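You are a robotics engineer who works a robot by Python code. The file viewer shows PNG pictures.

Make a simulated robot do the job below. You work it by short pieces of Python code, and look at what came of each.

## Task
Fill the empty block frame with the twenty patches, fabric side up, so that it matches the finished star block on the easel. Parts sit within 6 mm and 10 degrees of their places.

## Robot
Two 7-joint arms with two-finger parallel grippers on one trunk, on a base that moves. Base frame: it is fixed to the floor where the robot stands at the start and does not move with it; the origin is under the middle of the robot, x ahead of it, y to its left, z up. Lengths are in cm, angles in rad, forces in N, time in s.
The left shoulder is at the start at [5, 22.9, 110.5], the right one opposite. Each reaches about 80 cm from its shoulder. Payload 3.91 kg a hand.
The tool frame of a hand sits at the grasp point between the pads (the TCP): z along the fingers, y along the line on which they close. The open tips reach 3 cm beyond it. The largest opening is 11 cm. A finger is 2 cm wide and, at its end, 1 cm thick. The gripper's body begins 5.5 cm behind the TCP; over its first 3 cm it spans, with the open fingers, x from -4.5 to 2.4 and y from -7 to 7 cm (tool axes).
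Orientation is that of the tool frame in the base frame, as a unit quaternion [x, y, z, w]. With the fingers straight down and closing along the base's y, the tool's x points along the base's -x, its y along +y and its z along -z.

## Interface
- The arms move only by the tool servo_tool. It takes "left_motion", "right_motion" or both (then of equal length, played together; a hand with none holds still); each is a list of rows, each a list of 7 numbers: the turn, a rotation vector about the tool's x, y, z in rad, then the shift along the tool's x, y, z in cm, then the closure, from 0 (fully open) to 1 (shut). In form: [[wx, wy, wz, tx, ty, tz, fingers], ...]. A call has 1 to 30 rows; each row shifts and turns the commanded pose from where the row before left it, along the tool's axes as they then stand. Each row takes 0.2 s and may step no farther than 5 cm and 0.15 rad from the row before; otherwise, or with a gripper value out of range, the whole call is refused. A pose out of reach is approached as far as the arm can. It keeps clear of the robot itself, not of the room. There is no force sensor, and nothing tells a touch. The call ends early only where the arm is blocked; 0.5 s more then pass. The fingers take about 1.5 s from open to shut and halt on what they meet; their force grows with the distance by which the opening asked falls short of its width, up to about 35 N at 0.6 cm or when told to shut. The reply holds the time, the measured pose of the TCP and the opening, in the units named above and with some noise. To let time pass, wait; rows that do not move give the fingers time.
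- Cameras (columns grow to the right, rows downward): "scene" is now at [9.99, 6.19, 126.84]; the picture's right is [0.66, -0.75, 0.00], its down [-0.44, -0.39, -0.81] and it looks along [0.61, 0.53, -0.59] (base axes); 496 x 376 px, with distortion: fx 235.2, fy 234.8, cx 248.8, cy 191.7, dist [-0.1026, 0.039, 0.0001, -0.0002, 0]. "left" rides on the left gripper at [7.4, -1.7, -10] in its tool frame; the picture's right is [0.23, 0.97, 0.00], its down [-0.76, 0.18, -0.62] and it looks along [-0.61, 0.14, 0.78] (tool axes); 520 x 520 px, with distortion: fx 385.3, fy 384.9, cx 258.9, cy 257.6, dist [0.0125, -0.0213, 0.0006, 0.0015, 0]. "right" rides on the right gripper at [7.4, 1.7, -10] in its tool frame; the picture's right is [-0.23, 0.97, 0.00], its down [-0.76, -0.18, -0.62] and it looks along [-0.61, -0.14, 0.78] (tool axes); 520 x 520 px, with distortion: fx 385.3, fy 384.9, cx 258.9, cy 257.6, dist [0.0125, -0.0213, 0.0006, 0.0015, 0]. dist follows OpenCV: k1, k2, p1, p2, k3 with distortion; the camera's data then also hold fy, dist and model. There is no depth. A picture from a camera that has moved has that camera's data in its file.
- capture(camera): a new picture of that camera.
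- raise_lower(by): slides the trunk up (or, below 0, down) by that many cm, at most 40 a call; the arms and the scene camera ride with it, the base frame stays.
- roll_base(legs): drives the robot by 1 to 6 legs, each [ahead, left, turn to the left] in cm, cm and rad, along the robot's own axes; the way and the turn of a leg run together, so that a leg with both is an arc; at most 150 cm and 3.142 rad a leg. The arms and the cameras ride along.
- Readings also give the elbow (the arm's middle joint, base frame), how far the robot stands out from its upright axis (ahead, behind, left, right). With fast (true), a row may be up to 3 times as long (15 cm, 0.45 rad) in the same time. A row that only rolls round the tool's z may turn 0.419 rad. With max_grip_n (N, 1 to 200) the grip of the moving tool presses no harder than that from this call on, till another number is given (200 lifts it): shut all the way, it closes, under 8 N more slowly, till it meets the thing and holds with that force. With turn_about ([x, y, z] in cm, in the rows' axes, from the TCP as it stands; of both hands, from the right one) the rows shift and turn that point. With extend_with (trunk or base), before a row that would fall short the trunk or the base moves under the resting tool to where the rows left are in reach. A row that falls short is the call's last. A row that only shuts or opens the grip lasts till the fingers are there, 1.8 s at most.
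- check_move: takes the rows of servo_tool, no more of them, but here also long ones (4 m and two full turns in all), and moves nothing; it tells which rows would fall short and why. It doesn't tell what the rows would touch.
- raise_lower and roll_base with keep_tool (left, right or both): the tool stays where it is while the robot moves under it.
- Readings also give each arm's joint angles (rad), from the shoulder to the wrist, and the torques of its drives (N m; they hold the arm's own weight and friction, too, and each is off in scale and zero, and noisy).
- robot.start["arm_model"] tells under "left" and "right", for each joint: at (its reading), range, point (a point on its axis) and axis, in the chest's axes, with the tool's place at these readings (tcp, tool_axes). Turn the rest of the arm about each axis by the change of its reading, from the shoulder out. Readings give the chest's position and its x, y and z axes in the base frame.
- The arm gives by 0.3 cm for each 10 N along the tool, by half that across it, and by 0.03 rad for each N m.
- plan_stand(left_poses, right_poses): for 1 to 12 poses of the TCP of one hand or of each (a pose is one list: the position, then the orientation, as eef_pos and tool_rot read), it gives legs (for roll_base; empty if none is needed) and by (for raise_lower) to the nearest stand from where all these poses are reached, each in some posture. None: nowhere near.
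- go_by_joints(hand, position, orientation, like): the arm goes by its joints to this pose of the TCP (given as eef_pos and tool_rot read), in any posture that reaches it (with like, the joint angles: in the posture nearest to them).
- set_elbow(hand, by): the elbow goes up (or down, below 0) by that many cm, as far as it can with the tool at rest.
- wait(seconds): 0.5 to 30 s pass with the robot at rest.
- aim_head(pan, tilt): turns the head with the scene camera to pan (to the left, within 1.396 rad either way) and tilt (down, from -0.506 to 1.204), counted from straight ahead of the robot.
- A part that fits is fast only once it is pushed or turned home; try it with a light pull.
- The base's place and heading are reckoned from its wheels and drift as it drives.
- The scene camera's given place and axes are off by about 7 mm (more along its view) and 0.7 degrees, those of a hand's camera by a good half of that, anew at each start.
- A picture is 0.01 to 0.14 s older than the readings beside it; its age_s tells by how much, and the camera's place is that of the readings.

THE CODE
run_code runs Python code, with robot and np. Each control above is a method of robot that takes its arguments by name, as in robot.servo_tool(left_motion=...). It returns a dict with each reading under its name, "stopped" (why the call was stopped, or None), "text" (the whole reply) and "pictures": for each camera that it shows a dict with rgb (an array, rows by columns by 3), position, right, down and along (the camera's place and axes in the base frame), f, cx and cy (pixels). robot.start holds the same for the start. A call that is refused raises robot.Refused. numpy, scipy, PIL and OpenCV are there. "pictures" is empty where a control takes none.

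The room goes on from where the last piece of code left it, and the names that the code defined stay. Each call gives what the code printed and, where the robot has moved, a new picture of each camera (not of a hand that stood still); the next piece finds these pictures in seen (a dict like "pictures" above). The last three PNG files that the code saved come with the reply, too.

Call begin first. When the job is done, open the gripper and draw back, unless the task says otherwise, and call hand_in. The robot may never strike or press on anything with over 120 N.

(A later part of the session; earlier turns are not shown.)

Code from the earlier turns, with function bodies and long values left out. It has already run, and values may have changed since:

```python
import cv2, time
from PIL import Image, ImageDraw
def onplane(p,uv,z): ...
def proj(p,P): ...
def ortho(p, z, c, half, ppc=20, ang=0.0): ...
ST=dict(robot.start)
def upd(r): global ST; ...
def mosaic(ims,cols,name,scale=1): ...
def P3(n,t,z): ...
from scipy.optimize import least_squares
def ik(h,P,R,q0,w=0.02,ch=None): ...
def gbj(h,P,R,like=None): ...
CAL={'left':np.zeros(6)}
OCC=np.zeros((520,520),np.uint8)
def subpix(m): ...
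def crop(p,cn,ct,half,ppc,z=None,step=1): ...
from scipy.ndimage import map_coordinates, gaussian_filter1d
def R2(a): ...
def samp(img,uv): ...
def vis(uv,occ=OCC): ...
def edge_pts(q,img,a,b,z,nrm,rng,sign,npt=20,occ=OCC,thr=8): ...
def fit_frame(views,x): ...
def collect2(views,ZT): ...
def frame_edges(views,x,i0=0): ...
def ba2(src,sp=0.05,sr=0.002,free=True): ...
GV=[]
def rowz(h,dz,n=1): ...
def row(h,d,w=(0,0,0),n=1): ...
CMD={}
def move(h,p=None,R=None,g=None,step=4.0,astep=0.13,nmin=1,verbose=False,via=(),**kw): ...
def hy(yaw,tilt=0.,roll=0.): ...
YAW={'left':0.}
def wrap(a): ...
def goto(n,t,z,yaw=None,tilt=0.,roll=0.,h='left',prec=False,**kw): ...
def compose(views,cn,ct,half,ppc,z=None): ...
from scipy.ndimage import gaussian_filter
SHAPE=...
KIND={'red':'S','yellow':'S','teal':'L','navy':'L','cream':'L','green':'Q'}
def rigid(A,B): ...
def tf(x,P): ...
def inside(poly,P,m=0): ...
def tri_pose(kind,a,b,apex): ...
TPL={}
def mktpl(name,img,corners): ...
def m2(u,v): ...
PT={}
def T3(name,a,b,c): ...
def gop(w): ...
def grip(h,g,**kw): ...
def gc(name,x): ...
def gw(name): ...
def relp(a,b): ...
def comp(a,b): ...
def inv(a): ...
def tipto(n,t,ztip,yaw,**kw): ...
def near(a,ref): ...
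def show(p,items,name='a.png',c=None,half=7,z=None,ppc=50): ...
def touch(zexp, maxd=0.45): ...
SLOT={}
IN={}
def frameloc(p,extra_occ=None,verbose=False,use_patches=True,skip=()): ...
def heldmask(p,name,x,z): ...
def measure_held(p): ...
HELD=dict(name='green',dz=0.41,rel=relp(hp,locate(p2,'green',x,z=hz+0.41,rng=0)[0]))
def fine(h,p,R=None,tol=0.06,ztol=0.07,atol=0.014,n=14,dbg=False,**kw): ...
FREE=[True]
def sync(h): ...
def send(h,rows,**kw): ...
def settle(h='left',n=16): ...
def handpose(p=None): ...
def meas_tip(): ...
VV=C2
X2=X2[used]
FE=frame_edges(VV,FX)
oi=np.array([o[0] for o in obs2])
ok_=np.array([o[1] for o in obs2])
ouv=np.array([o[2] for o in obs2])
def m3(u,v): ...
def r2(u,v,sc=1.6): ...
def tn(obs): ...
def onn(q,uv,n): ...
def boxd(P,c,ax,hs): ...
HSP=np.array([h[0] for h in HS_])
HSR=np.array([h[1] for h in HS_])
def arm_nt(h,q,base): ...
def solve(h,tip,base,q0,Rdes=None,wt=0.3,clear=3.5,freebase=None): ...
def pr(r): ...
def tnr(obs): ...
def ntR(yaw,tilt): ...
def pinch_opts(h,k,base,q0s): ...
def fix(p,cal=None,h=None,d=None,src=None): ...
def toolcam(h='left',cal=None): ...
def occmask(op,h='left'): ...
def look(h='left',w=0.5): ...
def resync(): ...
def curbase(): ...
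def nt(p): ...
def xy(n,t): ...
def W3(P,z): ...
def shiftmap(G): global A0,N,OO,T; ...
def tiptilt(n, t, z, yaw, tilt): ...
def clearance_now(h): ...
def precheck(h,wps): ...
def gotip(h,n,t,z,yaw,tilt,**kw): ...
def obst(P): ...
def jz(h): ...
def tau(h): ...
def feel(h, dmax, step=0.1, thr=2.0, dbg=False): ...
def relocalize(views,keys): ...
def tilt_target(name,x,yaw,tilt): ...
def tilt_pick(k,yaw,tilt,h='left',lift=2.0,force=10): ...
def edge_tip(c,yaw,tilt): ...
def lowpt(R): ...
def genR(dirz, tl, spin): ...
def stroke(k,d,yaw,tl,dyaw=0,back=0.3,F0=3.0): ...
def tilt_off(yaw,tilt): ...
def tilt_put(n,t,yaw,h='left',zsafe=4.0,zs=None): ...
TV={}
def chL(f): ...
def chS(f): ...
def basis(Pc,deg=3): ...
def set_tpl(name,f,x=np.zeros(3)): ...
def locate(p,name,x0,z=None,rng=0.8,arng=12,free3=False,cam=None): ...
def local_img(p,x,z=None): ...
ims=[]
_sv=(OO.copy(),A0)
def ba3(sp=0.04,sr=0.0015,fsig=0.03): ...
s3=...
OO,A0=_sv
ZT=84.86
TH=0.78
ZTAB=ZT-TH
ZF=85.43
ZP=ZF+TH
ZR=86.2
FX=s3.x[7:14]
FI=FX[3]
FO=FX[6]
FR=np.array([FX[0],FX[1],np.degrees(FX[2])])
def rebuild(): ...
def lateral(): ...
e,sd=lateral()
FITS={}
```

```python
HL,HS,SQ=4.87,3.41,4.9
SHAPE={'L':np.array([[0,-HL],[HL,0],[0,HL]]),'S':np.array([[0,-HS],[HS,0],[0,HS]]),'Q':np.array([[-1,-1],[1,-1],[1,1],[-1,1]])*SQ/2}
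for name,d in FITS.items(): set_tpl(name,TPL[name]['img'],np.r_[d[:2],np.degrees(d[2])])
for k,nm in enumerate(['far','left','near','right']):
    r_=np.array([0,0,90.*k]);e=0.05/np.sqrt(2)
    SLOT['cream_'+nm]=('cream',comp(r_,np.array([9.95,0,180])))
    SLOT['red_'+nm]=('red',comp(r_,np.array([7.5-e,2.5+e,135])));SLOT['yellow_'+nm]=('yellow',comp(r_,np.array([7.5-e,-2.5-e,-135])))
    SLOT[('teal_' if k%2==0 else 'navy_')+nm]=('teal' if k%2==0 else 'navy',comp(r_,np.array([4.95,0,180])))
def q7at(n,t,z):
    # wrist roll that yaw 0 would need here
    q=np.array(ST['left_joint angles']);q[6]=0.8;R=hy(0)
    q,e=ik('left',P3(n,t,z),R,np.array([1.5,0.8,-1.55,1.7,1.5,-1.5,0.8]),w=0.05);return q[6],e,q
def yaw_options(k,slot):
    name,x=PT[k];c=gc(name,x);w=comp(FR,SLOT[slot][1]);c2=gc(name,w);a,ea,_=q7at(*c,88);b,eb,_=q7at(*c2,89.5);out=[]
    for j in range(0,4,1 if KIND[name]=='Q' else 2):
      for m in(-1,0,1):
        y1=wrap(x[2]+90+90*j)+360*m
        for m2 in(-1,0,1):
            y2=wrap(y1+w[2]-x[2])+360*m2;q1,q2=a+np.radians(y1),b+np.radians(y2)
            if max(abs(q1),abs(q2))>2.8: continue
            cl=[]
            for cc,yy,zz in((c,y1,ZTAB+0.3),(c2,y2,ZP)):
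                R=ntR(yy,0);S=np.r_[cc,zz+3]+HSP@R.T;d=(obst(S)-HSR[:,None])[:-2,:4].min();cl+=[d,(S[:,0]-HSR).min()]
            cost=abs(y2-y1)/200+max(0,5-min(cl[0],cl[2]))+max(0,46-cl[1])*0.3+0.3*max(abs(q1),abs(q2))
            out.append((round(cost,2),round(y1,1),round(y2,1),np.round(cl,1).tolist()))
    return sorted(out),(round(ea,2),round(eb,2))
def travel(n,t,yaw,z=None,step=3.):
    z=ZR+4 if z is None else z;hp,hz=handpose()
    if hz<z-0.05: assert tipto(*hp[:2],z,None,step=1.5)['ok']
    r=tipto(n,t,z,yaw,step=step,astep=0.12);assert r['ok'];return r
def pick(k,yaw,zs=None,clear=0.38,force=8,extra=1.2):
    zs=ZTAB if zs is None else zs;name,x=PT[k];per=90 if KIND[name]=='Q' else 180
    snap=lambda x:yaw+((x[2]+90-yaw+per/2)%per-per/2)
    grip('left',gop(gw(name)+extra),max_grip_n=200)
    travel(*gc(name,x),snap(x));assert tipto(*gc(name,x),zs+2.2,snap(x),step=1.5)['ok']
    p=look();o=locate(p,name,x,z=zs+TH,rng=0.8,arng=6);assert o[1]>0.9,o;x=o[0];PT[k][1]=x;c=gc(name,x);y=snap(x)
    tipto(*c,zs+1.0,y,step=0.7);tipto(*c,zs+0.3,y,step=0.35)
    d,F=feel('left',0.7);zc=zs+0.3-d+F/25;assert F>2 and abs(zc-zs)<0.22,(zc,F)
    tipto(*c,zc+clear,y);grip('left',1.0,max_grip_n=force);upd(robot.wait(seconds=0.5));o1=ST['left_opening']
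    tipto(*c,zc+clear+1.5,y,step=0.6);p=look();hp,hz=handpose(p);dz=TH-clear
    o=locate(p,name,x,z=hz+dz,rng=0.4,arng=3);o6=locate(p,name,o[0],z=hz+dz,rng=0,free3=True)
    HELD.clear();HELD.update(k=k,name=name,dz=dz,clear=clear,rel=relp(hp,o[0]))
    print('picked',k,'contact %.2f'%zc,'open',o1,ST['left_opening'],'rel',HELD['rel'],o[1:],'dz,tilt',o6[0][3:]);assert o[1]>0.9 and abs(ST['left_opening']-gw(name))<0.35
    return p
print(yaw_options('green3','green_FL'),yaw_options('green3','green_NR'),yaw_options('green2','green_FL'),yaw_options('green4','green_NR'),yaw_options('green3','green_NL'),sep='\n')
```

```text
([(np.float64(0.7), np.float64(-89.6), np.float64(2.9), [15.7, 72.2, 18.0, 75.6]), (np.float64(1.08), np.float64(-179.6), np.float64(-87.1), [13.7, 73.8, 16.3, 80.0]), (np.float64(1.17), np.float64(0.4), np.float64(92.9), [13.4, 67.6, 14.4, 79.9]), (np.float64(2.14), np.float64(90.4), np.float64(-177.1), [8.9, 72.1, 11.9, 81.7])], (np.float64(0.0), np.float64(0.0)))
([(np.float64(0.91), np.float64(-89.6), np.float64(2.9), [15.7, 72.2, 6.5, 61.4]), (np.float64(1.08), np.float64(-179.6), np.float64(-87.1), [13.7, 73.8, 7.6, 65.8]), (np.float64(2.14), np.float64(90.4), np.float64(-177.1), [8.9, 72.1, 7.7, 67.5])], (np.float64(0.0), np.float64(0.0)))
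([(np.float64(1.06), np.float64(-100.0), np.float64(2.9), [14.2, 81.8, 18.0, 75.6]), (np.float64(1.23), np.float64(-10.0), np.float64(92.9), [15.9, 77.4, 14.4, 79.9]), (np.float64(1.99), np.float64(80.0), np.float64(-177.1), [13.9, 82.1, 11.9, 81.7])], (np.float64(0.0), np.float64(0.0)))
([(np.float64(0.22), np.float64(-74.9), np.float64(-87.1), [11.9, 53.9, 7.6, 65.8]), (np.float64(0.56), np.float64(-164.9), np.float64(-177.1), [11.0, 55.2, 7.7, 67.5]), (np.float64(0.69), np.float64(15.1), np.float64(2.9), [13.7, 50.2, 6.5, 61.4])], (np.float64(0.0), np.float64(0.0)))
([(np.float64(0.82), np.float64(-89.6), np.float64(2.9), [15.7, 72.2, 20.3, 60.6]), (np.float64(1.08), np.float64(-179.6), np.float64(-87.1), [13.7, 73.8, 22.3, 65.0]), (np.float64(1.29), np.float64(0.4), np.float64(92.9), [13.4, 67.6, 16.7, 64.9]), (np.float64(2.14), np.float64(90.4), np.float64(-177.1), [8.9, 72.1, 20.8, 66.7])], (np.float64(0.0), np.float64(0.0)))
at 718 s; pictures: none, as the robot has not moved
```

```python
def frameloc(p,extra_occ=None,verbose=False,skip=(),F0=None):
    q=fix(p);occ=p['occ'] if extra_occ is None else (p['occ']|extra_occ);img=q['rgb'].astype(float);A=[];b=[];info=[]
    occ_in=occ.copy()
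    for k,x in IN.items(): occ_in|=heldmask(p,SLOT[k][0],comp(FR,x),ZP)
    for k in range(4):
        a=np.radians(FR[2]+90*k);nr=R2(a)@[1,0];tg=R2(a)@[0,1];cam=(nt(q['position'])-FR[:2])@nr;L=[]
        if cam<FO-1: L.append((np.log(img[...,0]+10)*100,FO,ZR,1,'out',occ))
        L.append((np.log(img[...,2]+30)*80,FI,ZF if cam<FI else ZR,-1,'in',occ_in))
        for im,w,z,sg,lab,oc in L:
            e=edge_pts(q,im,FR[:2]+nr*w-tg*w*1.15,FR[:2]+nr*w+tg*w*1.15,z,nr,0.45,sg,npt=40,occ=oc,thr=15)
            if len(e)<4: continue
            P=nt(onplane(q,e,z))-FR[:2];d=P@nr-w;m=np.abs(d-np.median(d))<0.08
            if m.sum()<4: continue
            info.append('%d%s:%d:%.2f'%(k,lab,m.sum(),np.median(d)));sg_=0.06*np.sqrt(m.sum())
            for Pi,di in zip(P[m],d[m]): A.append(np.r_[nr,-(Pi@tg)]/sg_);b.append(di/sg_)
    meas={};pp=dict(p);pp['occ']=occ
    for k,x in IN.items():
        if k in skip: continue
        nm=SLOT[k][0];w=comp(FR,x)
        if vis(proj(q,W3(tf(w,TPL[nm]['P']),ZP)),occ).mean()<0.4: continue
        y,sc,v=locate(pp,nm,w,z=ZP,rng=0.5,arng=0)
        if sc>0.88: meas[k]=y
    A+= [np.array([1/.2,0,0]),np.array([0,1/.2,0]),np.array([0,0,1/0.003])];b+=[0,0,0]
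    for k,y in meas.items():
        c0=gc(SLOT[k][0],comp(FR,IN[k]));d=gc(SLOT[k][0],y)-c0;P=c0-FR[:2];info.append('%s:%.2f,%.2f'%(k,*d))
        A+=[np.r_[1,0,-P[1]]/0.08,np.r_[0,1,P[0]]/0.08];b+=[d[0]/0.08,d[1]/0.08]
    A=np.array(A);b=np.array(b);d=least_squares(lambda d:A@d-b,np.zeros(3),loss='soft_l1').x
    F=FR+np.r_[d[:2],np.degrees(d[2])]
    if verbose: print('  frame',(F-FR).round(2),' '.join(info))
    return F,{k:relp(F,y) for k,y in meas.items()}
def sep(A,B):
    best=-9
    for P,Q in((A,B),(B,A)):
        for i in range(len(P)):
            e=P[(i+1)%len(P)]-P[i];n=np.array([e[1],-e[0]])/np.linalg.norm(e);best=max(best,((Q-P[i])@n).min())
    return best
def gaps(name,x,nb):
    A=tf(x,SHAPE[KIND[name]]);g={'wall_a':FI-np.abs(A[:,0]).max(),'wall_b':FI-np.abs(A[:,1]).max()}
    for k,y in nb.items(): g[k]=sep(A,tf(y,SHAPE[KIND[SLOT[k][0]]]))
    return g
def pg(g,lim=0.45): return ' '.join('%s %.2f'%kv for kv in g.items() if kv[1]<lim)
def best_pose(name,tgt,nb,gap):
    f=lambda d:np.r_[d*[1,1,0.25],6*np.maximum(0,gap-np.array(list(gaps(name,tgt+d,nb).values())))]
    return tgt+least_squares(f,np.zeros(3)+1e-3,diff_step=None).x
def out_target(slot,out):
    name,x=SLOT[slot];x=x.copy()
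    if name=='green': x[:2]+=np.sign(x[:2])*out
    else:
        i=np.argmax(np.abs(x[:2]));x[i]+=np.sign(x[i])*out
        if KIND[name]=='S': x[1-i]+=np.sign(x[1-i])*out*0.4
    return x
def finger_floor(name,x,nb):
    # highest surface under the two finger tips
    hp=comp(x,inv(HELD['rel']));w=gw(name)/2;z=ZF
    for sg in(-1,1):
        B=tf(hp,np.array([[-1.1,sg*w-0.8+sg*0.85],[1.1,sg*w-0.8+sg*0.85],[1.1,sg*w+0.8+sg*0.85],[-1.1,sg*w+0.8+sg*0.85]]))
        if np.abs(B).max()>FI-0.1 or any(sep(B,tf(y,SHAPE[KIND[SLOT[k][0]]]))<0.15 for k,y in nb.items()): z=ZP
    return z
def err_of(slot,x):
    name,n=SLOT[slot];c=TPL[name]['P'].mean(0)[None];return np.r_[(tf(x,c)-tf(n,c))[0],wrap(x[2]-n[2])]
def hold_view(slot,verbose=False):
    p=look();xh,sc,z=measure_held(p);assert sc>0.88,('held match',sc)
    HELD['rel']=relp(handpose(p)[0],xh)
    F,m=frameloc(p,heldmask(p,HELD['name'],xh,z),verbose=verbose);nb=dict(IN);nb.update(m);nb.pop(slot,None)
    return p,F,nb,relp(F,xh)
def hand_to(F,x,ztip,**kw):
    hp=comp(comp(F,x),inv(HELD['rel']));r=tipto(*hp[:2],ztip,near(hp[2],YAW['left']),**kw);assert r['ok']
def place(slot,yaw,out,gin=0.16,gfin=0.05,release=True):
    name=HELD['name'];assert name==SLOT[slot][0];cl=HELD['clear'];tgt=out_target(slot,out)
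    xin=best_pose(name,tgt,{k:v for k,v in IN.items() if k!=slot},gin);hp=comp(comp(FR,xin),inv(HELD['rel']))
    travel(*hp[:2],near(hp[2],yaw),step=2.5);hand_to(FR,xin,ZP+cl+0.7,step=1.2)
    for zt in(ZP+cl+0.25,ZP+cl+0.2):
        p,F,nb,xh=hold_view(slot);xin=best_pose(name,tgt,nb,gin);hand_to(F,xin,zt,step=0.4)
    p,F,nb,xh=hold_view(slot,True);g=gaps(name,xh,nb);print('  above',err_of(slot,xh).round(2),pg(g))
    if min(g.values())<gin*0.6: xin=best_pose(name,tgt,nb,gin);hand_to(F,xin,ZP+cl+0.2,step=0.4)
    zf=finger_floor(name,best_pose(name,tgt,nb,gfin),nb);zend=max(zf+0.08,ZF+cl+0.08);tot=ZP+cl+0.2-zend;n=int(np.ceil(tot/0.12))
    d,Fz=feel('left',tot,step=tot/n,thr=1.8);FREE[0]=False
    try:
        p,F,nb,xh=hold_view(slot);hz=handpose()[1];o6=locate(p,name,comp(F,xh),z=hz+HELD['dz'],rng=0,free3=True)[0]
        print('  down %.2f of %.2f F %.1f'%(d,tot,Fz),'dz,tilt',o6[3:].round(3),pg(gaps(name,xh,nb)))
        if tot-d>0.2 or o6[3]>0.17 or np.abs(o6[4:]).max()>0.04: print('  CAUGHT, not released');return p
        xf=best_pose(name,tgt,nb,gfin)
        if np.abs((xf-xh)*[1,1,0.08]).max()>0.03: hand_to(F,xf,hz+(0.05 if Fz>1.8 else 0),step=0.15)
        if not release: return p
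        grip('left',gop(ST['left_opening']+0.55),max_grip_n=200);upd(robot.wait(seconds=0.5))
        tipto(*handpose()[0][:2],ZP+2.5,handpose()[0][2]+360*round((YAW['left']-handpose()[0][2])/360),step=0.8)
    finally: FREE[0]=True
    grip('left',gop(10));IN[slot]=xf;PT.pop(HELD['k'],None);HELD.clear()
    return inspect(slot)
def inspect(slot):
    name=SLOT[slot][0];p=look();F,m=frameloc(p,skip=[slot],verbose=False)
    o=locate(p,name,comp(F,IN[slot]),z=ZP,rng=0.6,arng=6);o6=locate(p,name,o[0],z=ZP,rng=0,free3=True);IN[slot]=relp(F,o[0]);nb=dict(IN);nb.update(m);nb.pop(slot)
    print('PLACED',slot,'err',err_of(slot,IN[slot]).round(2),o[1:],'dz,tilt',o6[0][3:].round(3),'|',pg(gaps(name,IN[slot],nb)))
    mv={k:(v-IN[k]).round(2).tolist() for k,v in m.items() if np.abs((v-IN[k])*[1,1,0.08]).max()>0.09}
    if mv: print('  neighbours differ',mv)
    for k,v in m.items(): IN[k]=(IN[k]+v)/2
    return p
travel(80,22,-90);p=look();F,m=frameloc(p,verbose=True,skip=['green_FR']);print(F)
p=pick('green3',-90,zs=ZF)
```

```text
frame [ 0.04  0.05 -0.  ] 0out:8:0.05 0in:15:0.08 2in:11:0.01 3in:28:-0.05
[80.098 20.645  2.938]
picked green3 contact 85.41 open 4.89 4.89 rel [ 0.042 -0.005  0.193] (0.958, 0.99) dz,tilt [-0.009  0.001  0.005]
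at 734 s; pictures: scene, left
```

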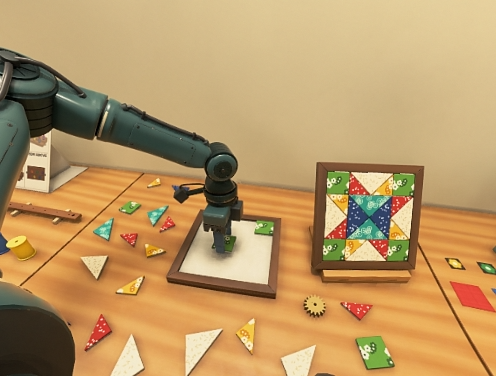

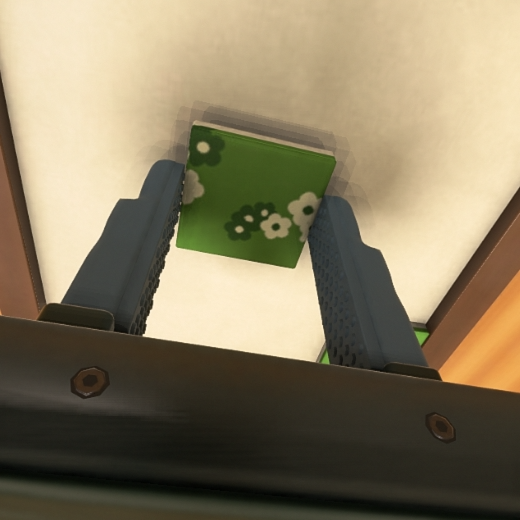

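```python
FR=F.copy()
p=place('green_FL',3,0.08)
```

```text
frame [-0.    0.09  0.05] 0out:11:-0.04 0in:6:0.04 1out:12:0.09 1in:10:0.11
  above [-0.03 -0.06 -0.01] wall_a 0.16 wall_b 0.18
  down 0.50 of 0.50 F 0.4 dz,tilt [-0.035  0.008  0.007] wall_a 0.13 wall_b 0.19
PLACED green_FL err [ 0.05  0.05 -0.05] (0.993, 1.0) dz,tilt [0.043 0.004 0.005] | wall_a 0.07 wall_b 0.07
at 750 s; pictures: scene, left
```

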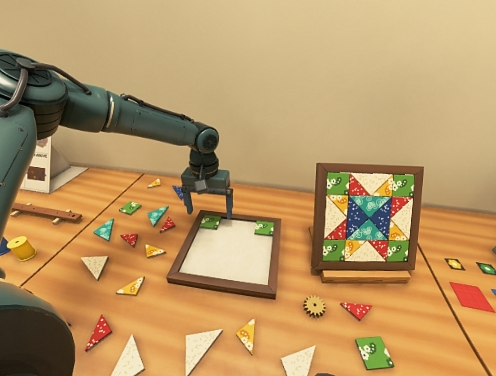

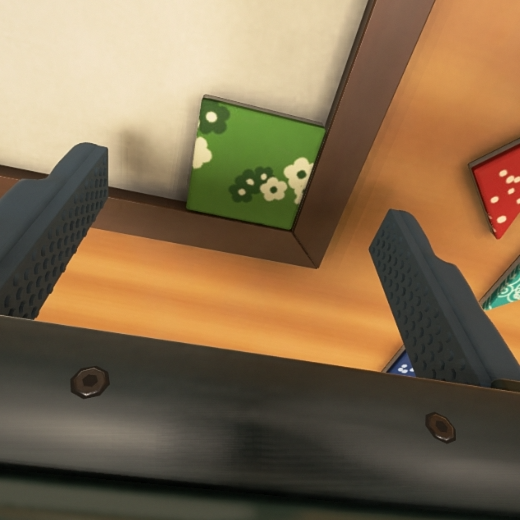

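```python
def do(k,slot,out,idx=0,zs=None,**kw):
    op,e=yaw_options(k,slot);print(k,slot,op[idx],e)
    pick(k,op[idx][1],zs=zs);return place(slot,op[idx][2],out,**kw)
p=do('green2','green_NL',0.08)
assert not HELD
p=do('green4','green_NR',0.08)
```

```text
green2 green_NL (np.float64(1.06), np.float64(-100.0), np.float64(2.9), [14.2, 81.8, 20.3, 60.6]) (np.float64(0.0), np.float64(0.0))
['left hand out of reach, approached as far as the arm can: row 1 (row 1: joint 1, 5 at its end (1 is at the shoulder); short by 0.7 cm and 0.0 rad)']
  at [89.254 56.058] 89.3 [-1.161, 2.442, 0.026, 0.833, 2.817, -1.08, -2.091]
move left at [89.254 56.058] 89.3 err [ 0.071 -0.359  1.22 ] ang 0.008 open 6.1
['left hand out of reach, approached as far as the arm can: row 2 (row 2: joint 1, 5 at its end (1 is at the shoulder); short by 0.4 cm and 0.0 rad)']
  at [89.168 56.06 ] 88.94 [-1.164, 2.456, -0.007, 0.836, 2.857, -1.07, -2.107]
move left at [89.168 56.06 ] 88.94 err [-0.009 -0.389  1.56 ] ang 0.008 open 6.1
Traceback (most recent call last):
  File "code85", line 5, in <module>
    p=do('green2','green_NL',0.08)
  File "code85", line 4, in do
    pick(k,op[idx][1],zs=zs);return place(slot,op[idx][2],out,**kw)
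    ~~~~^^^^^^^^^^^^^^^^^^^^
  File "code82", line 39, in pick
    d,F=feel('left',0.7);zc=zs+0.3-d+F/25;assert F>2 and abs(zc-zs)<0.22,(zc,F)
                                                 ^^^^^^^^^^^^^^^^^^^^^^^
AssertionError: (np.float64(83.69215608567401), np.float64(0.3039021418506049))
at 761 s; pictures: scene, left
```

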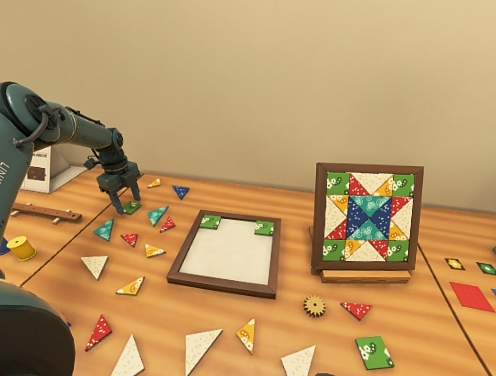

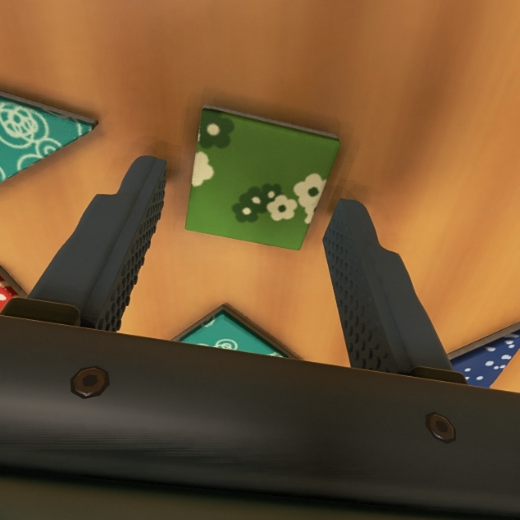

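```python
FREE[0]=True
tipto(88,56,92,-100,step=1.5);r=tipto(70,46,101,-60);print(ST['left_joint angles'],nt(ST['left_elbow']),ST['left_elbow'][2])
def goodposture():
    P,R=CMD['left'];q=np.array(ST['left_joint angles'])
    qq,e=ik('left',P,R,np.array([1.6,1.4,-1.55,2.0,1.6,-1.7,q[6]]));print(qq,e);assert e<0.05
    gbj('left',P,R,qq);sync('left');settle('left',20)
goodposture();print(ST['left_joint angles'])
```

```text
[0.045, 2.325, -0.262, 1.979, 2.244, -1.148, -0.756] [42.182 52.182] 133.75
[ 1.741  1.563 -1.41   1.976  1.706 -1.871 -0.464] 7.546562449461582e-06
gbj [-0.001 -0.098 -0.063] [1.285, 1.553, -0.937, 1.972, 1.707, -1.89, -0.457] None
[1.251, 1.555, -0.908, 1.977, 1.709, -1.887, -0.454]
at 781 s; pictures: scene, left
```

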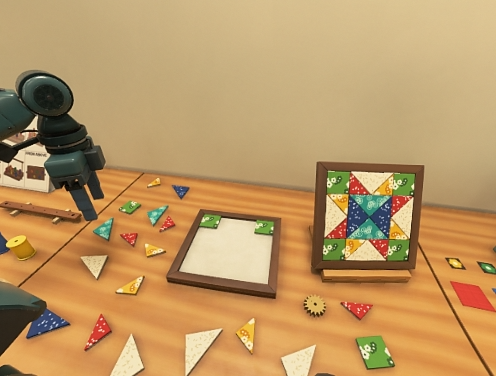

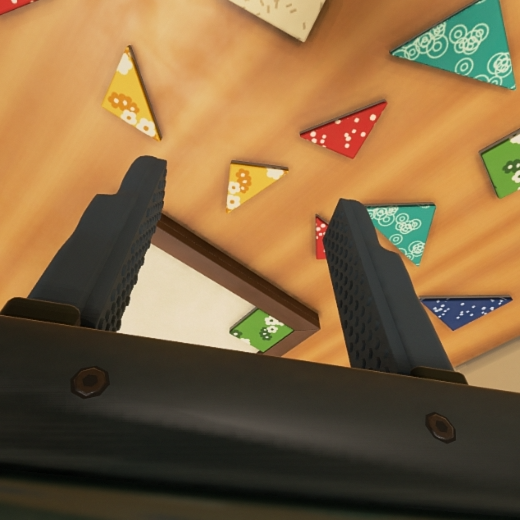

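```python
def tipto(n,t,ztip,yaw,**kw):
    r=goto(n,t,ztip+3,yaw,**kw)
    if not r['ok']: FREE[0]=True;raise RuntimeError('move fell short')
    return r
tipto(82,42,93,-80);print(ST['left_joint angles']);assert ST['left_joint angles'][0]>0.9
p=do('green2','green_NL',0.08);print(ST['left_joint angles'])
assert not HELD
p=do('green4','green_NR',0.08);print(ST['left_joint angles'])
```

```text
[1.229, 1.164, -1.049, 1.6, 1.442, -1.78, -0.859]
green2 green_NL (np.float64(1.06), np.float64(-99.8), np.float64(2.9), [14.2, 81.8, 20.3, 60.6]) (np.float64(0.0), np.float64(0.0))
picked green2 contact 83.95 open 4.84 4.84 rel [0.047 0.013 0.136] (0.969, 0.98) dz,tilt [0.056 0.013 0.016]
  frame [0.07 0.01 0.03] 1out:8:-0.04 1in:12:0.02 2in:12:-0.07
  above [ 0.02 -0.04  0.  ] wall_a 0.14 wall_b 0.16
  down 0.50 of 0.50 F -0.1 dz,tilt [0.082 0.012 0.011] wall_a 0.26 wall_b 0.21
PLACED green_NL err [-0.04  0.09  0.11] (0.991, 1.0) dz,tilt [0.015 0.003 0.007] | wall_a 0.08 wall_b 0.02
[1.072, 1.061, -1.052, 2.101, 1.401, -1.751, 1.157]
green4 green_NR (np.float64(0.22), np.float64(-74.9), np.float64(-87.1), [11.9, 53.9, 7.6, 65.9]) (np.float64(0.0), np.float64(0.0))
picked green4 contact 84.07 open 4.85 4.85 rel [-0.056 -0.015 90.178] (0.983, 0.98) dz,tilt [ 0.002 -0.003 -0.004]
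  frame [-0.07  0.12  0.01] 2out:8:0.03 2in:7:0.09 3out:14:-0.13 3in:7:-0.12
  above [ 0.02 -0.    0.  ] wall_a 0.14 wall_b 0.12
  down 0.50 of 0.50 F 0.3 dz,tilt [-0.033 -0.004 -0.011] wall_a 0.17 wall_b 0.18
PLACED green_NR err [-0.03 -0.04  0.1 ] (0.99, 1.0) dz,tilt [ 0.093 -0.007 -0.001] | wall_a 0.09 wall_b 0.08
[1.36, 0.611, -1.398, 1.904, 1.421, -1.676, -0.103]
at 839 s; pictures: scene, left
```

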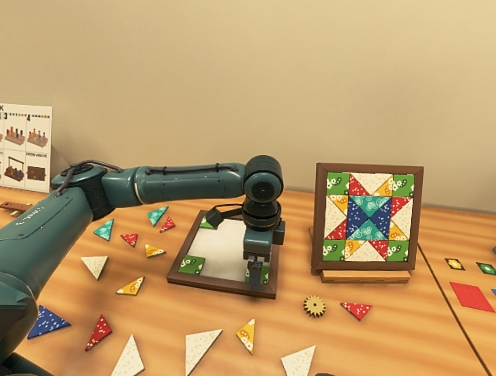

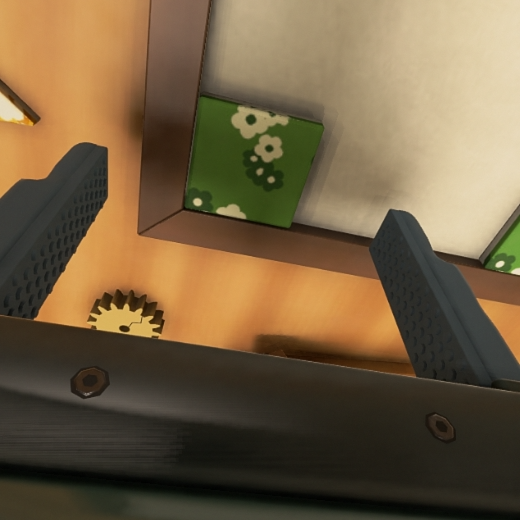

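```python
def gotip(h,n,t,z,yaw,tilt,**kw):
    r=goto(*tiptilt(n,t,z,yaw,tilt),yaw,tilt,h=h,**kw)
    if not r['ok']: FREE[0]=True;raise RuntimeError('move fell short')
    return r
travel(82,36,0,z=92)
c,dz=tilt_target('navy',PT['navy2'][1],45,-0.4)
wps=[(92,40,91,45,-0.4),(*c,86.5,45,-0.4),(*c,ZTAB+dz,45,-0.4)]
e,w=precheck('left',wps);assert e<0.1 and w.min()>2
gotip('left',*wps[0])
p=tilt_pick('navy2',45,-0.4)
assert abs(ST['left_opening']-4.8)<0.3
p=tilt_put(90,57,45);print(ST['left_joint angles'])
```

```text
(92, 40, 91, 45, -0.4) [ 1.39  0.95 -1.34  1.48  1.06 -1.58  1.43] e 0.00 [23.7 30.2 29.2 14.  11.9 14.  73.9]
   (np.float64(102.67575415599387), np.float64(44.21735570068977), 86.5, 45, -0.4) [ 1.4   0.6  -1.35  0.64  1.05 -1.31  1.02] e 0.00 [23.7 30.1 29.2  3.3  7.6  9.5 73.9]
   (np.float64(102.67575415599387), np.float64(44.21735570068977), np.float64(84.46941834230864), 45, -0.4) [ 1.37  0.58 -1.36  0.6   1.05 -1.26  1.01] e 0.00 [23.7 30.1 29.2  3.3  5.6  7.5 73.9]
navy2 (array([100.131,  45.693, -45.038]), 0.961, 1.0) [28.6 31.  32.9  3.1  7.5  9.4 78. ]
contact 84.01 F 2.1
held 4.74 4.74 (array([100.173,  45.691, -44.88 ]), 0.915, 0.98)
put (array([ 87.959,  58.234, -44.866]), 0.952, 1.0)
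[1.3, 1.22, -1.36, 1.321, 1.138, -1.309, 1.084]
at 862 s; pictures: scene, left
```

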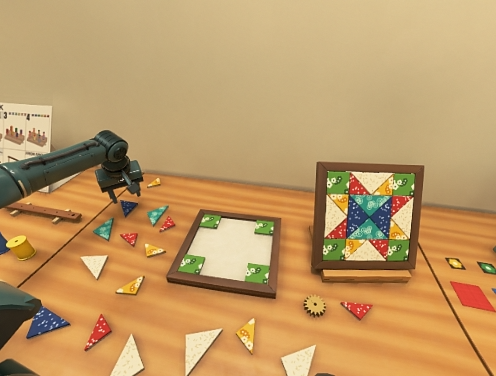

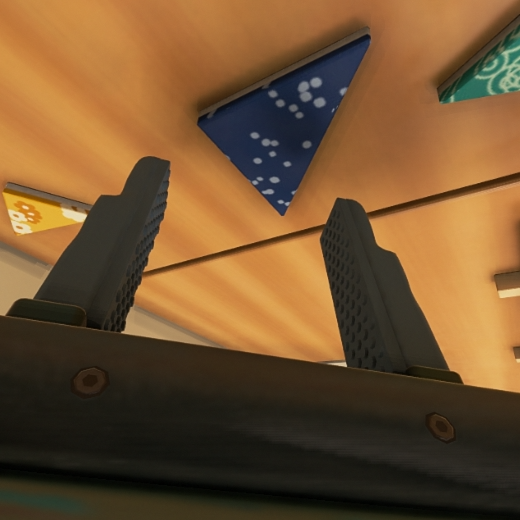

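```python
gotip('left',88,52,92,45,0);gotip('left',88,52,92,130,0.3)
c,dz=tilt_target('yellow',PT['yellow4'][1],171,0.82)
wps=[(96,54,91,150,0.82),(*c,87,171,0.82),(*c,ZTAB+dz,171,0.82),(*c,89,171,0.82),(92,40,89,150,0.82),(80.5,20.5,89,125,0.82),(80.5,20.5,86.2,125,0.82)]
e,w=precheck('left',wps);assert e<0.1 and w.min()>1.5
gotip('left',*wps[0])
p=tilt_pick('yellow4',171,0.82)
assert abs(ST['left_opening']-3.35)<0.3
gotip('left',*wps[3],step=1.5);gotip('left',*wps[4],step=2.5)
HELD['dzt']-=0.1
p=tilt_put(80.5,20.5,125,zs=ZF);print(ST['left_joint angles'])
```

```text
(96, 54, 91, 150, 0.82) [ 1.02  1.26 -1.01  1.05  2.   -0.89  2.29] e 0.00 [45.9 49.9 52.1 14.9 21.1  9.8 82.1]
   (np.float64(104.81812823822428), np.float64(55.14497015300908), 87, 171, 0.82) [ 1.16  0.95 -1.14  0.69  1.72 -0.69  2.64] e 0.00 [45.9 49.  52.   7.3 17.3  5.8 82.1]
   (np.float64(104.81812823822428), np.float64(55.14497015300908), np.float64(84.8111458297269), 171, 0.82) [ 1.13  0.92 -1.12  0.63  1.75 -0.66  2.58] e 0.00 [45.9 48.8 51.8  7.3 16.9  3.6 82.1]
   (np.float64(104.81812823822428), np.float64(55.14497015300908), 89, 171, 0.82) [ 1.2   0.98 -1.15  0.73  1.69 -0.72  2.68] e 0.00 [45.9 48.8 51.8  7.3 16.9  3.6 82.1]
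   (92, 40, 89, 150, 0.82) [ 1.04  1.36 -1.23  1.64  1.59 -0.59  2.95] e 0.00 [34.9 38.5 39.8  7.3  8.3  3.6 82.1]
   (80.5, 20.5, 89, 125, 0.82) [ 0.36  0.99 -0.41  2.08  1.22 -1.02  2.98] e 0.00 [21.5 25.8 27.2  7.3  5.7  3.6 69.6]
   (80.5, 20.5, 86.2, 125, 0.82) [ 0.31  0.97 -0.43  2.05  1.18 -0.96  2.94] e 0.00 [21.3 24.8 27.1  7.3  2.9  3.6 69.3]
yellow4 (array([104.033,  57.009, -99.382]), 0.991, 1.0) [48.  49.1 52.   7.4 17.4  5.7 82.3]
contact 83.87 F 3.5
held 3.32 3.32 (array([104.056,  57.022, -99.541]), 0.981, 1.0)
put (array([ 81.535,  22.02 , 214.631]), 0.96, 1.0)
[0.433, 1.058, -0.515, 2.08, 1.246, -0.951, 3.007]
at 887 s; pictures: scene, left
```

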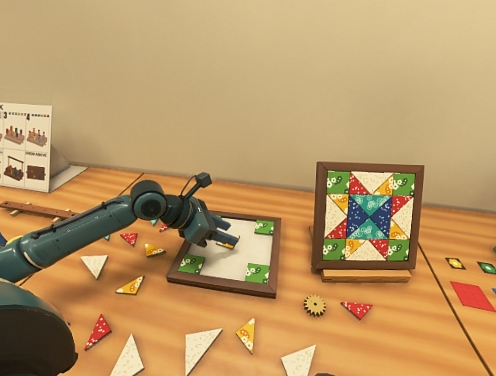

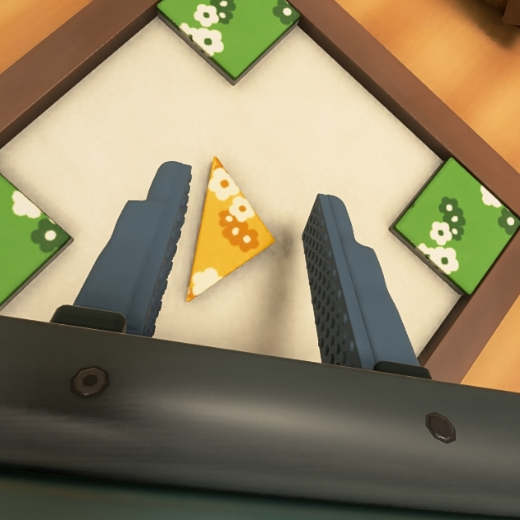

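```python
gotip('left',79,24,93,90,0.4);gotip('left',78,24,95,0,0);print(ST['left_joint angles'],ST['left_elbow'])
r=upd(robot.raise_lower(by=9));resync();print(r['stopped'],ST['chest position'])
r=upd(robot.set_elbow(hand='left',by=10));sync('left');print(ST['left_joint angles'],ST['left_elbow'])
tipto(76,22,97,0,g=0.);settle('left',25)
def survey(verbose=True,views=((75.5,21.5,97,3),(80,25,97,-87),(84.5,20,97,-177)),update=True):
    global FR
    out=[];ims=[];acc={k:[] for k in IN}
    for v in views:
        tipto(*v,g=0.);p=look();F,m=frameloc(p,verbose=verbose);out.append(F);ims.append(p)
        for k in m: acc[k].append(m[k])
    if update:
        FR=np.mean(out,0)
        for k in acc:
            if acc[k]: IN[k]=np.mean(acc[k],0)
    print('FR',FR)
    for k in acc: print(k,len(acc[k]),err_of(k,IN[k]).round(2),np.std(acc[k],0).round(2) if acc[k] else '')
    return ims
ims=survey()
for k in ['cream1','cream2','cream3','cream4','red1','navy1']:
    name,x=PT[k];a,e,q=q7at(*gc(name,x),87.2);print(k,x,q.round(2),round(e,2))
```

```text
[1.384, 0.864, -1.197, 1.829, 1.513, -1.822, 1.08] [40.31, 68.08, 109.67]
None [25.0, 18.2, 121.87]
[1.934, 0.871, -1.906, 1.829, 1.785, -1.463, 1.054] [39.38, 68.17, 128.78]
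  frame [-0.1   0.06  0.02] 0out:40:-0.14 0in:20:-0.07 1out:32:0.04 1in:19:0.09 3out:14:-0.09 3in:10:-0.06 green_FR:0.01,0.04 green_FL:-0.09,0.07 green_NL:-0.13,0.09 green_NR:-0.12,0.04
  frame [-0.05  0.04 -0.02] 0out:30:-0.10 0in:20:-0.05 2out:12:0.01 2in:10:0.05 3out:40:-0.11 3in:20:-0.02 green_FR:0.02,0.01 green_FL:-0.05,0.02 green_NL:-0.08,0.04 green_NR:-0.10,0.04
  frame [-0.04 -0.06  0.03] 1out:13:-0.10 1in:10:-0.05 2out:40:-0.00 2in:20:0.06 3out:32:0.02 3in:19:0.05 green_FR:0.02,-0.05 green_FL:-0.08,-0.04 green_NL:-0.08,-0.05 green_NR:-0.10,-0.07
FR [80.033 20.661  2.947]
green_FR 3 [ 0.08 -0.11  0.05] [0.02 0.01 0.04]
green_FL 3 [ 0.04  0.04 -0.27] [0.02 0.02 0.04]
green_NL 3 [-0.07  0.11 -0.03] [0.   0.01 0.06]
green_NR 3 [-0.07 -0.05  0.02] [0.01 0.   0.04]
cream1 [ 50.307  32.751 -85.92 ] [ 0.32  1.3  -1.2   2.49  0.74 -1.33  1.38] 2.91
cream2 [55.639 18.59  67.719] [ 1.03  0.91 -1.73  2.4   0.91 -1.44  1.71] 0.0
cream3 [55.986  1.05  73.937] [ 1.07  0.27 -1.69  2.01  1.03 -1.56  1.93] 0.0
cream4 [ 66.414  52.243 -27.644] [ 1.26  1.58 -1.79  1.83  1.42 -1.06  0.44] 0.0
red1 [ 53.872  40.617 -75.591] [ 1.15  1.68 -1.96  2.45  0.91 -1.05  1.09] 0.0
navy1 [ 55.208  50.764 168.915] [ 1.18  2.01 -1.97  2.23  1.19 -0.88  0.48] 0.0
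at 919 s; pictures: scene, right, left
```

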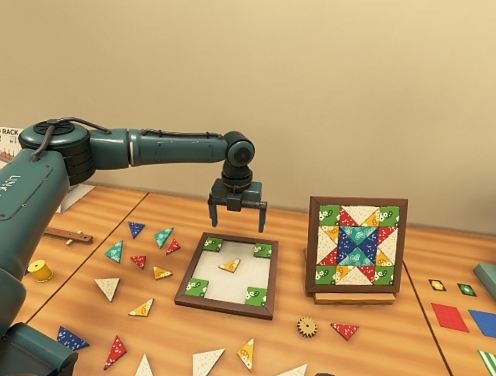

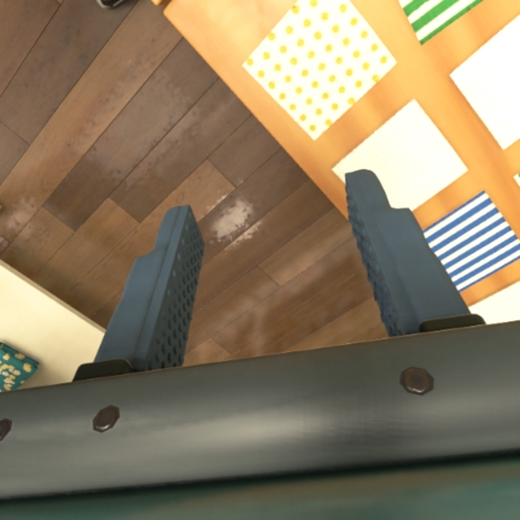

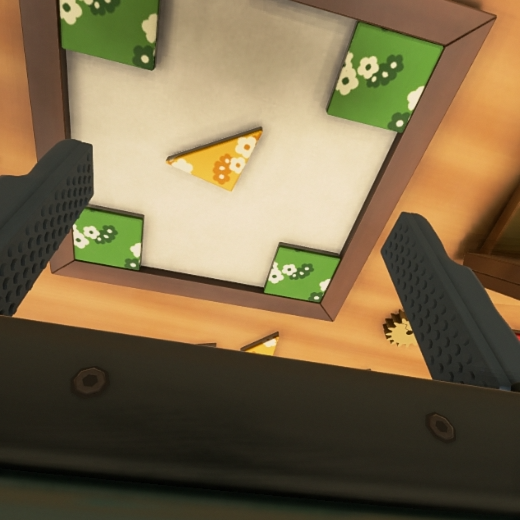

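```python
for k in['cream2','cream3','cream4','cream1']:
    print(k,[(s,yaw_options(k,s)[0][0][:3]) for s in['cream_far','cream_left','cream_near','cream_right']])
p=do('cream3','cream_right',0.08);print(ST['left_joint angles'])
```

```text
cream2 [('cream_far', (np.float64(1.12), np.float64(-202.3), np.float64(-87.1))), ('cream_left', (np.float64(1.57), np.float64(-202.3), np.float64(2.9))), ('cream_near', (np.float64(1.09), np.float64(-22.3), np.float64(-87.1))), ('cream_right', (np.float64(1.06), np.float64(-202.3), np.float64(-177.1)))]
cream3 [('cream_far', (np.float64(0.99), np.float64(-196.1), np.float64(-87.1))), ('cream_left', (np.float64(1.44), np.float64(-196.1), np.float64(2.9))), ('cream_near', (np.float64(1.23), np.float64(-16.1), np.float64(-87.1))), ('cream_right', (np.float64(1.03), np.float64(-196.1), np.float64(-177.1)))]
cream4 [('cream_far', (np.float64(1.2), np.float64(62.4), np.float64(-87.1))), ('cream_left', (np.float64(0.75), np.float64(62.4), np.float64(2.9))), ('cream_near', (np.float64(0.64), np.float64(-117.6), np.float64(-87.1))), ('cream_right', (np.float64(1.71), np.float64(-117.6), np.float64(2.9)))]
cream1 [('cream_far', (np.float64(2.39), np.float64(-175.9), np.float64(92.9))), ('cream_left', (np.float64(0.96), np.float64(-175.9), np.float64(-177.1))), ('cream_near', (np.float64(1.26), np.float64(-175.9), np.float64(-87.1))), ('cream_right', (np.float64(2.34), np.float64(-175.9), np.float64(2.9)))]
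cream3 cream_right (np.float64(1.03), np.float64(-196.1), np.float64(-177.1), [13.1, 50.7, 4.6, 74.9]) (np.float64(0.0), np.float64(0.0))
picked cream3 contact 84.09 open 4.76 4.76 rel [ -0.001   2.405 -89.911] (0.764, 0.99) dz,tilt [-0.163  0.014  0.017]
Traceback (most recent call last):
  File "code91", line 4, in <module>
    p=do('cream3','cream_right',0.08);print(ST['left_joint angles'])
  File "code85", line 4, in do
    pick(k,op[idx][1],zs=zs);return place(slot,op[idx][2],out,**kw)
    ~~~~^^^^^^^^^^^^^^^^^^^^
  File "code82", line 44, in pick
    print('picked',k,'contact %.2f'%zc,'open',o1,ST['left_opening'],'rel',HELD['rel'],o[1:],'dz,tilt',o6[0][3:]);assert o[1]>0.9 and abs(ST['left_opening']-gw(name))<0.35
                                                                                                                        ^^^^^^^^^^^^^^^^^^^^^^^^^^^^^^^^^^^^^^^^^^^^^^^^^^
AssertionError
at 932 s; pictures: scene, left
```

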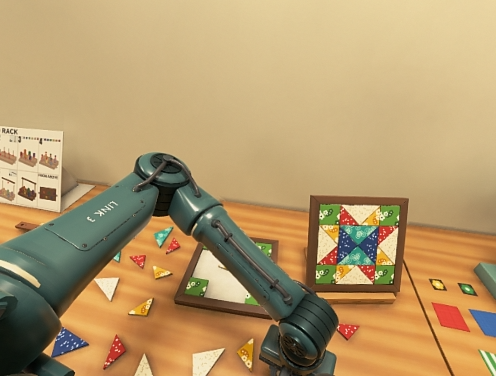

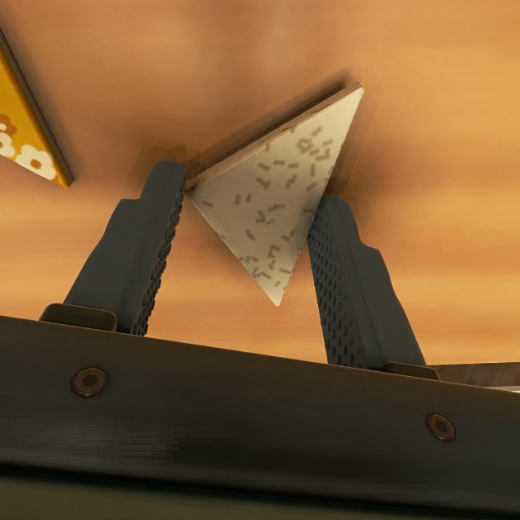

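```python
p=look();hp,hz=handpose(p);z=hz+HELD['dz'];x=comp(hp,HELD['rel'])
o=locate(p,'cream',x,z=z,rng=0);o6=locate(p,'cream',x,z=z,rng=0,free3=True);print(o,o6,relp(hp,o6[0][:3]))
a=Image.fromarray(local_img(p,o[0],z).astype(np.uint8));d=ImageDraw.Draw(a);P=SHAPE['L'];d.line([((6-b)*60,(6-a_)*60) for a_,b in np.r_[P,P[:1]]],fill=(255,0,255))
mosaic([a.crop((20,20,700,450)),Image.fromarray(TPL['cream']['img'].astype(np.uint8)).crop((20,20,700,450))],1,'a.png',1.4)
```

```text
(array([56.163,  1.384, 73.834]), 0.763, 0.99) (array([56.037,  1.379, 73.54 , -0.194,  0.014,  0.02 ]), 0.777, 0.99) [  0.118   2.445 -90.214]
at 933 s; pictures: scene, a.png
```

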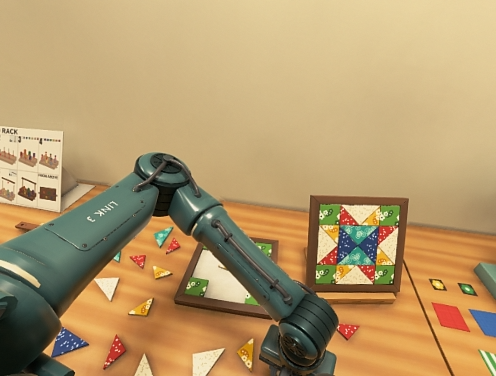

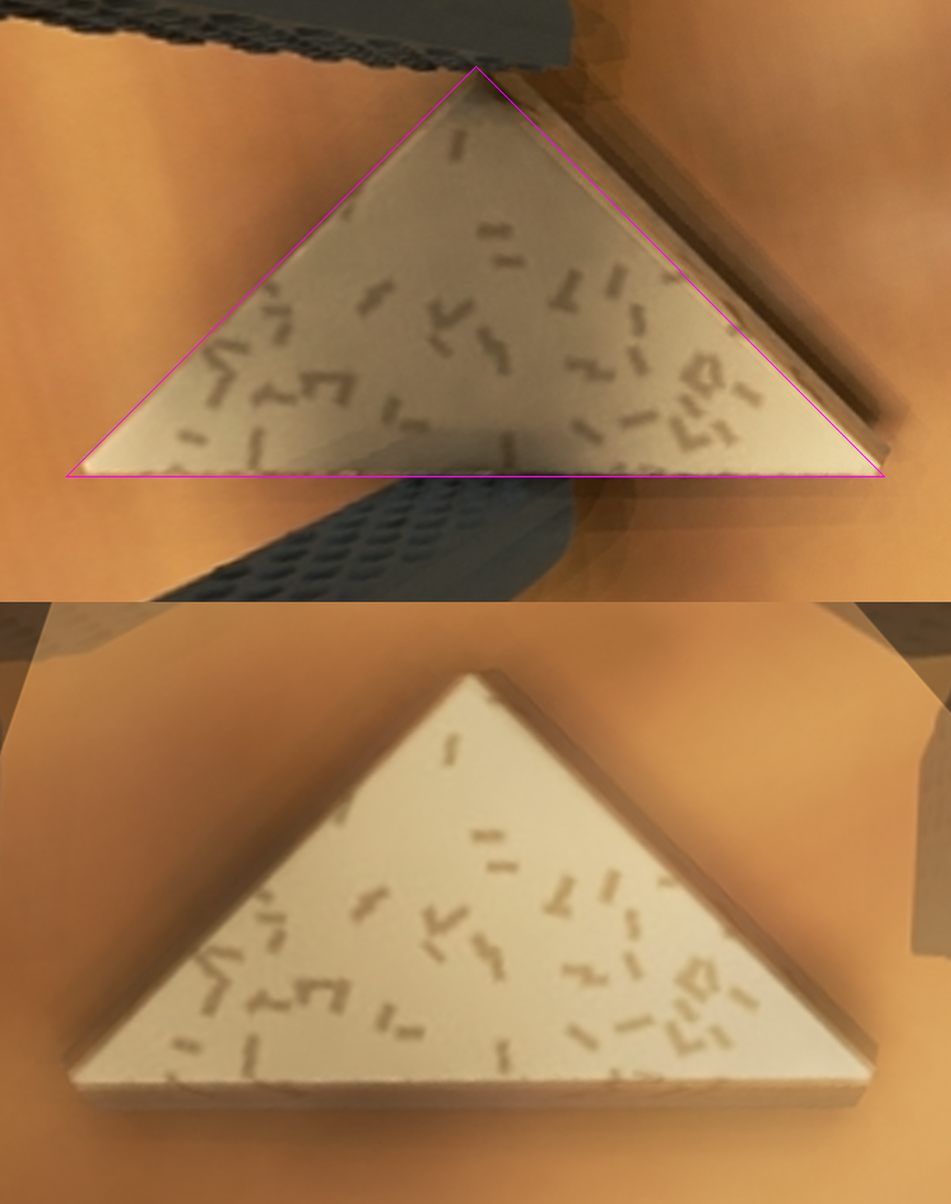

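```python
def basis(Pc,deg=1):
    u,v=(Pc/3).T;B=[np.ones(len(u)),u,v]
    g=np.arange(-5.4,5.5,0.9);C=np.array(np.meshgrid(g,g)).reshape(2,-1).T
    D=((Pc[:,None]-C[None])**2).sum(2);D=D[:,D.min(0)<0.55**2]
    M=np.c_[np.stack(B,1),np.exp(-D/(2*0.65**2))];U,s,_=np.linalg.svd(M,full_matrices=False);return U[:,s>s[0]*1e-4]
t0=time.time();o=locate(p,'cream',x,z=z,rng=0);o6=locate(p,'cream',x,z=z,rng=0,free3=True);print(o,o6,relp(hp,o6[0][:3]),time.time()-t0)
for name,V in TV.items(): print(name,[(locate(v,name,v['x'],rng=0,free3=True)[0][3:].round(3).tolist(),locate(v,name,v['x'],rng=0)[1]) for v in V])
```

```text
(array([56.161,  1.379, 73.753]), 0.959, 0.99) (array([56.154,  1.379, 73.765, -0.009,  0.003, -0.002]), 0.96, 0.99) [  0.006   2.412 -89.99 ] 0.833521842956543
yellow [([0.036, 0.003, 0.0], 0.997), ([-0.039, -0.004, -0.004], 0.997), ([0.006, 0.003, -0.0], 0.998)]
red [([0.005, -0.001, 0.002], 0.999), ([0.004, -0.002, -0.003], 0.999), ([-0.007, 0.0, -0.001], 0.999)]
teal [([0.015, 0.001, -0.0], 0.996), ([-0.012, -0.002, -0.001], 0.996), ([0.004, 0.0, -0.003], 0.997)]
green [([-0.052, 0.002, 0.001], 0.998), ([0.019, 0.001, -0.002], 0.999), ([-0.021, -0.006, -0.0], 0.999), ([0.035, -0.008, 0.0], 0.998)]
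cream [([-0.015, 0.0, -0.0], 0.994), ([-0.002, 0.001, 0.006], 0.993), ([0.005, -0.002, 0.002], 0.996)]
navy [([-0.053, -0.003, -0.004], 0.995), ([-0.001, 0.004, -0.001], 0.999), ([0.039, -0.0, -0.002], 0.997)]
at 933 s; pictures: none, as the robot has not moved
```

```python
HELD['rel']=relp(hp,o[0])
p=place('cream_right',-177,0.08);print(ST['left_joint angles'],clearance_now('left'))
```

```text
frame [-0.15  0.08  0.04] 3out:15:-0.13 green_NR:-0.16,0.03
  above [-0.05  0.02 -0.01] wall_b 0.15 green_FR 0.31 green_NR 0.21
  down 0.50 of 0.50 F -0.1 dz,tilt [ 0.001  0.002 -0.004] wall_b 0.16 green_FR 0.26 green_NR 0.26
PLACED cream_right err [-0.05 -0.06  0.35] (0.973, 1.0) dz,tilt [ 0.014  0.005 -0.001] | wall_b 0.03 green_FR 0.31 green_NR 0.19
[1.557, 0.499, -1.906, 1.545, 1.567, -1.229, -1.892] [ 4.7 14.1  9.9 18.8 10.6 12.7 54.3]
at 947 s; pictures: scene, left
```

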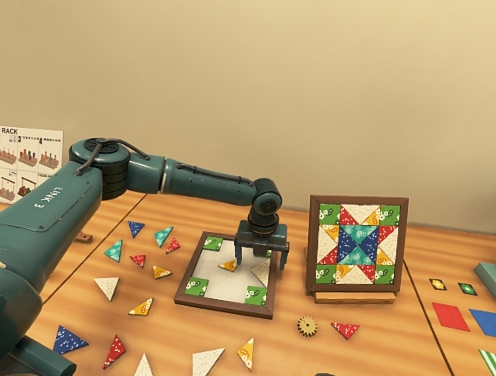

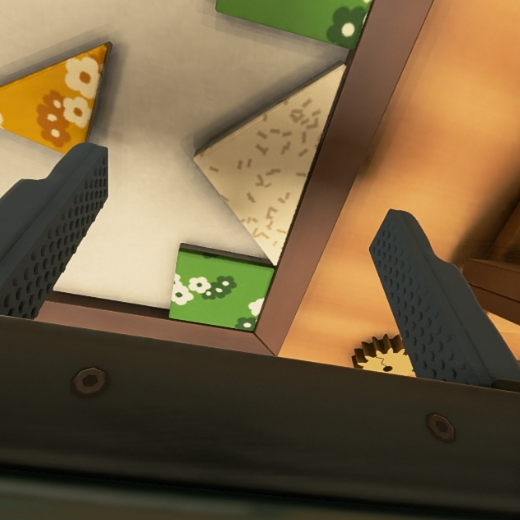

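```python
p=do('cream2','cream_far',0.08);print(ST['left_joint angles']);assert not HELD
p=do('cream4','cream_near',0.08);print(ST['left_joint angles'])
```

```text
cream2 cream_far (np.float64(1.12), np.float64(-202.3), np.float64(-87.1), [21.5, 50.1, 13.0, 80.4]) (np.float64(0.0), np.float64(0.0))
picked cream2 contact 84.03 open 4.78 4.78 rel [ -0.029   2.418 -89.952] (0.972, 0.99) dz,tilt [ 0.008  0.004 -0.   ]
  frame [-0.07 -0.07  0.03] 0out:15:-0.11 green_FR:-0.04,-0.08
  above [-0.03 -0.02 -0.02] wall_a 0.15 green_FR 0.26 green_FL 0.24
  down 0.50 of 0.50 F -0.0 dz,tilt [0.004 0.005 0.   ] wall_a 0.13 green_FR 0.22 green_FL 0.27
PLACED cream_far err [0.07 0.02 0.23] (0.983, 1.0) dz,tilt [ 0.018  0.002 -0.   ] | wall_a 0.03 green_FR 0.28 green_FL 0.18
  neighbours differ {'cream_right': [-0.12, -0.03, 0.32]}
[1.508, 0.578, -1.852, 1.274, 1.616, -1.253, -0.679]
cream4 cream_near (np.float64(0.64), np.float64(-117.6), np.float64(-87.1), [35.2, 60.7, 15.0, 65.4]) (np.float64(0.0), np.float64(0.0))
picked cream4 contact 84.04 open 4.79 4.79 rel [-0.006 -2.429 90.186] (0.965, 1.0) dz,tilt [ 0.065 -0.003 -0.004]
  frame [-0.05 -0.1   0.04] 2out:8:0.08 green_NR:-0.01,-0.12
  above [ 0.03  0.11 -0.02] wall_a 0.15 green_NL 0.17 green_NR 0.37
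  down 0.50 of 0.50 F 0.7 dz,tilt [ 0.083 -0.006 -0.001] wall_a 0.15 green_NL 0.24 green_NR 0.29
PLACED cream_near err [-0.06 -0.06  0.33] (0.988, 1.0) dz,tilt [ 0.037 -0.005 -0.002] | wall_a 0.03 green_NL 0.36 green_NR 0.18
[1.473, 0.824, -1.817, 1.969, 1.379, -1.306, -0.197]
at 1005 s; pictures: scene, left
```

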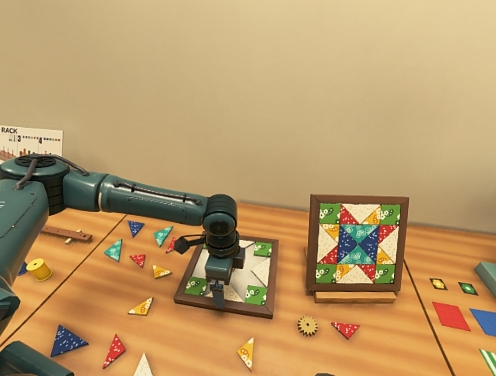

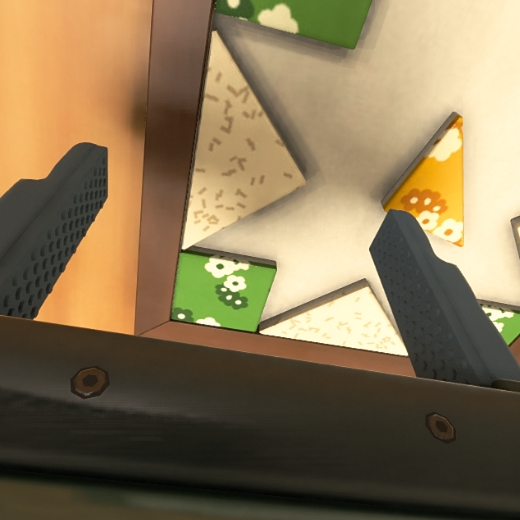

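```python
p=do('yellow4','yellow_right',0.2,zs=ZF);print(ST['left_joint angles'])
```

```text
yellow4 yellow_right (np.float64(0.69), np.float64(-55.4), np.float64(-132.1), [13.1, 70.5, 6.0, 68.9]) (np.float64(0.0), np.float64(0.0))
picked yellow4 contact 85.44 open 3.32 3.32 rel [  0.093   1.719 -90.136] (0.986, 0.98) dz,tilt [ 0.109 -0.001  0.003]
  frame [-0.02  0.11  0.03] 2out:4:0.01 3out:17:-0.14 cream_right:-0.01,0.11 cream_near:-0.02,0.06
  above [-0.07  0.02  0.12] wall_b 0.21 green_NR 0.10 cream_right 0.15
  down 0.50 of 0.50 F 0.7 dz,tilt [0.111 0.    0.004] wall_b 0.38 green_NR 0.22 cream_right 0.20
PLACED yellow_right err [-0.06 -0.15  0.19] (0.995, 1.0) dz,tilt [0.056 0.006 0.   ] | wall_b 0.04 green_NR 0.13 cream_right 0.04
[1.461, 0.597, -1.787, 1.721, 1.435, -1.309, -1.0]
at 1031 s; pictures: scene, left
```

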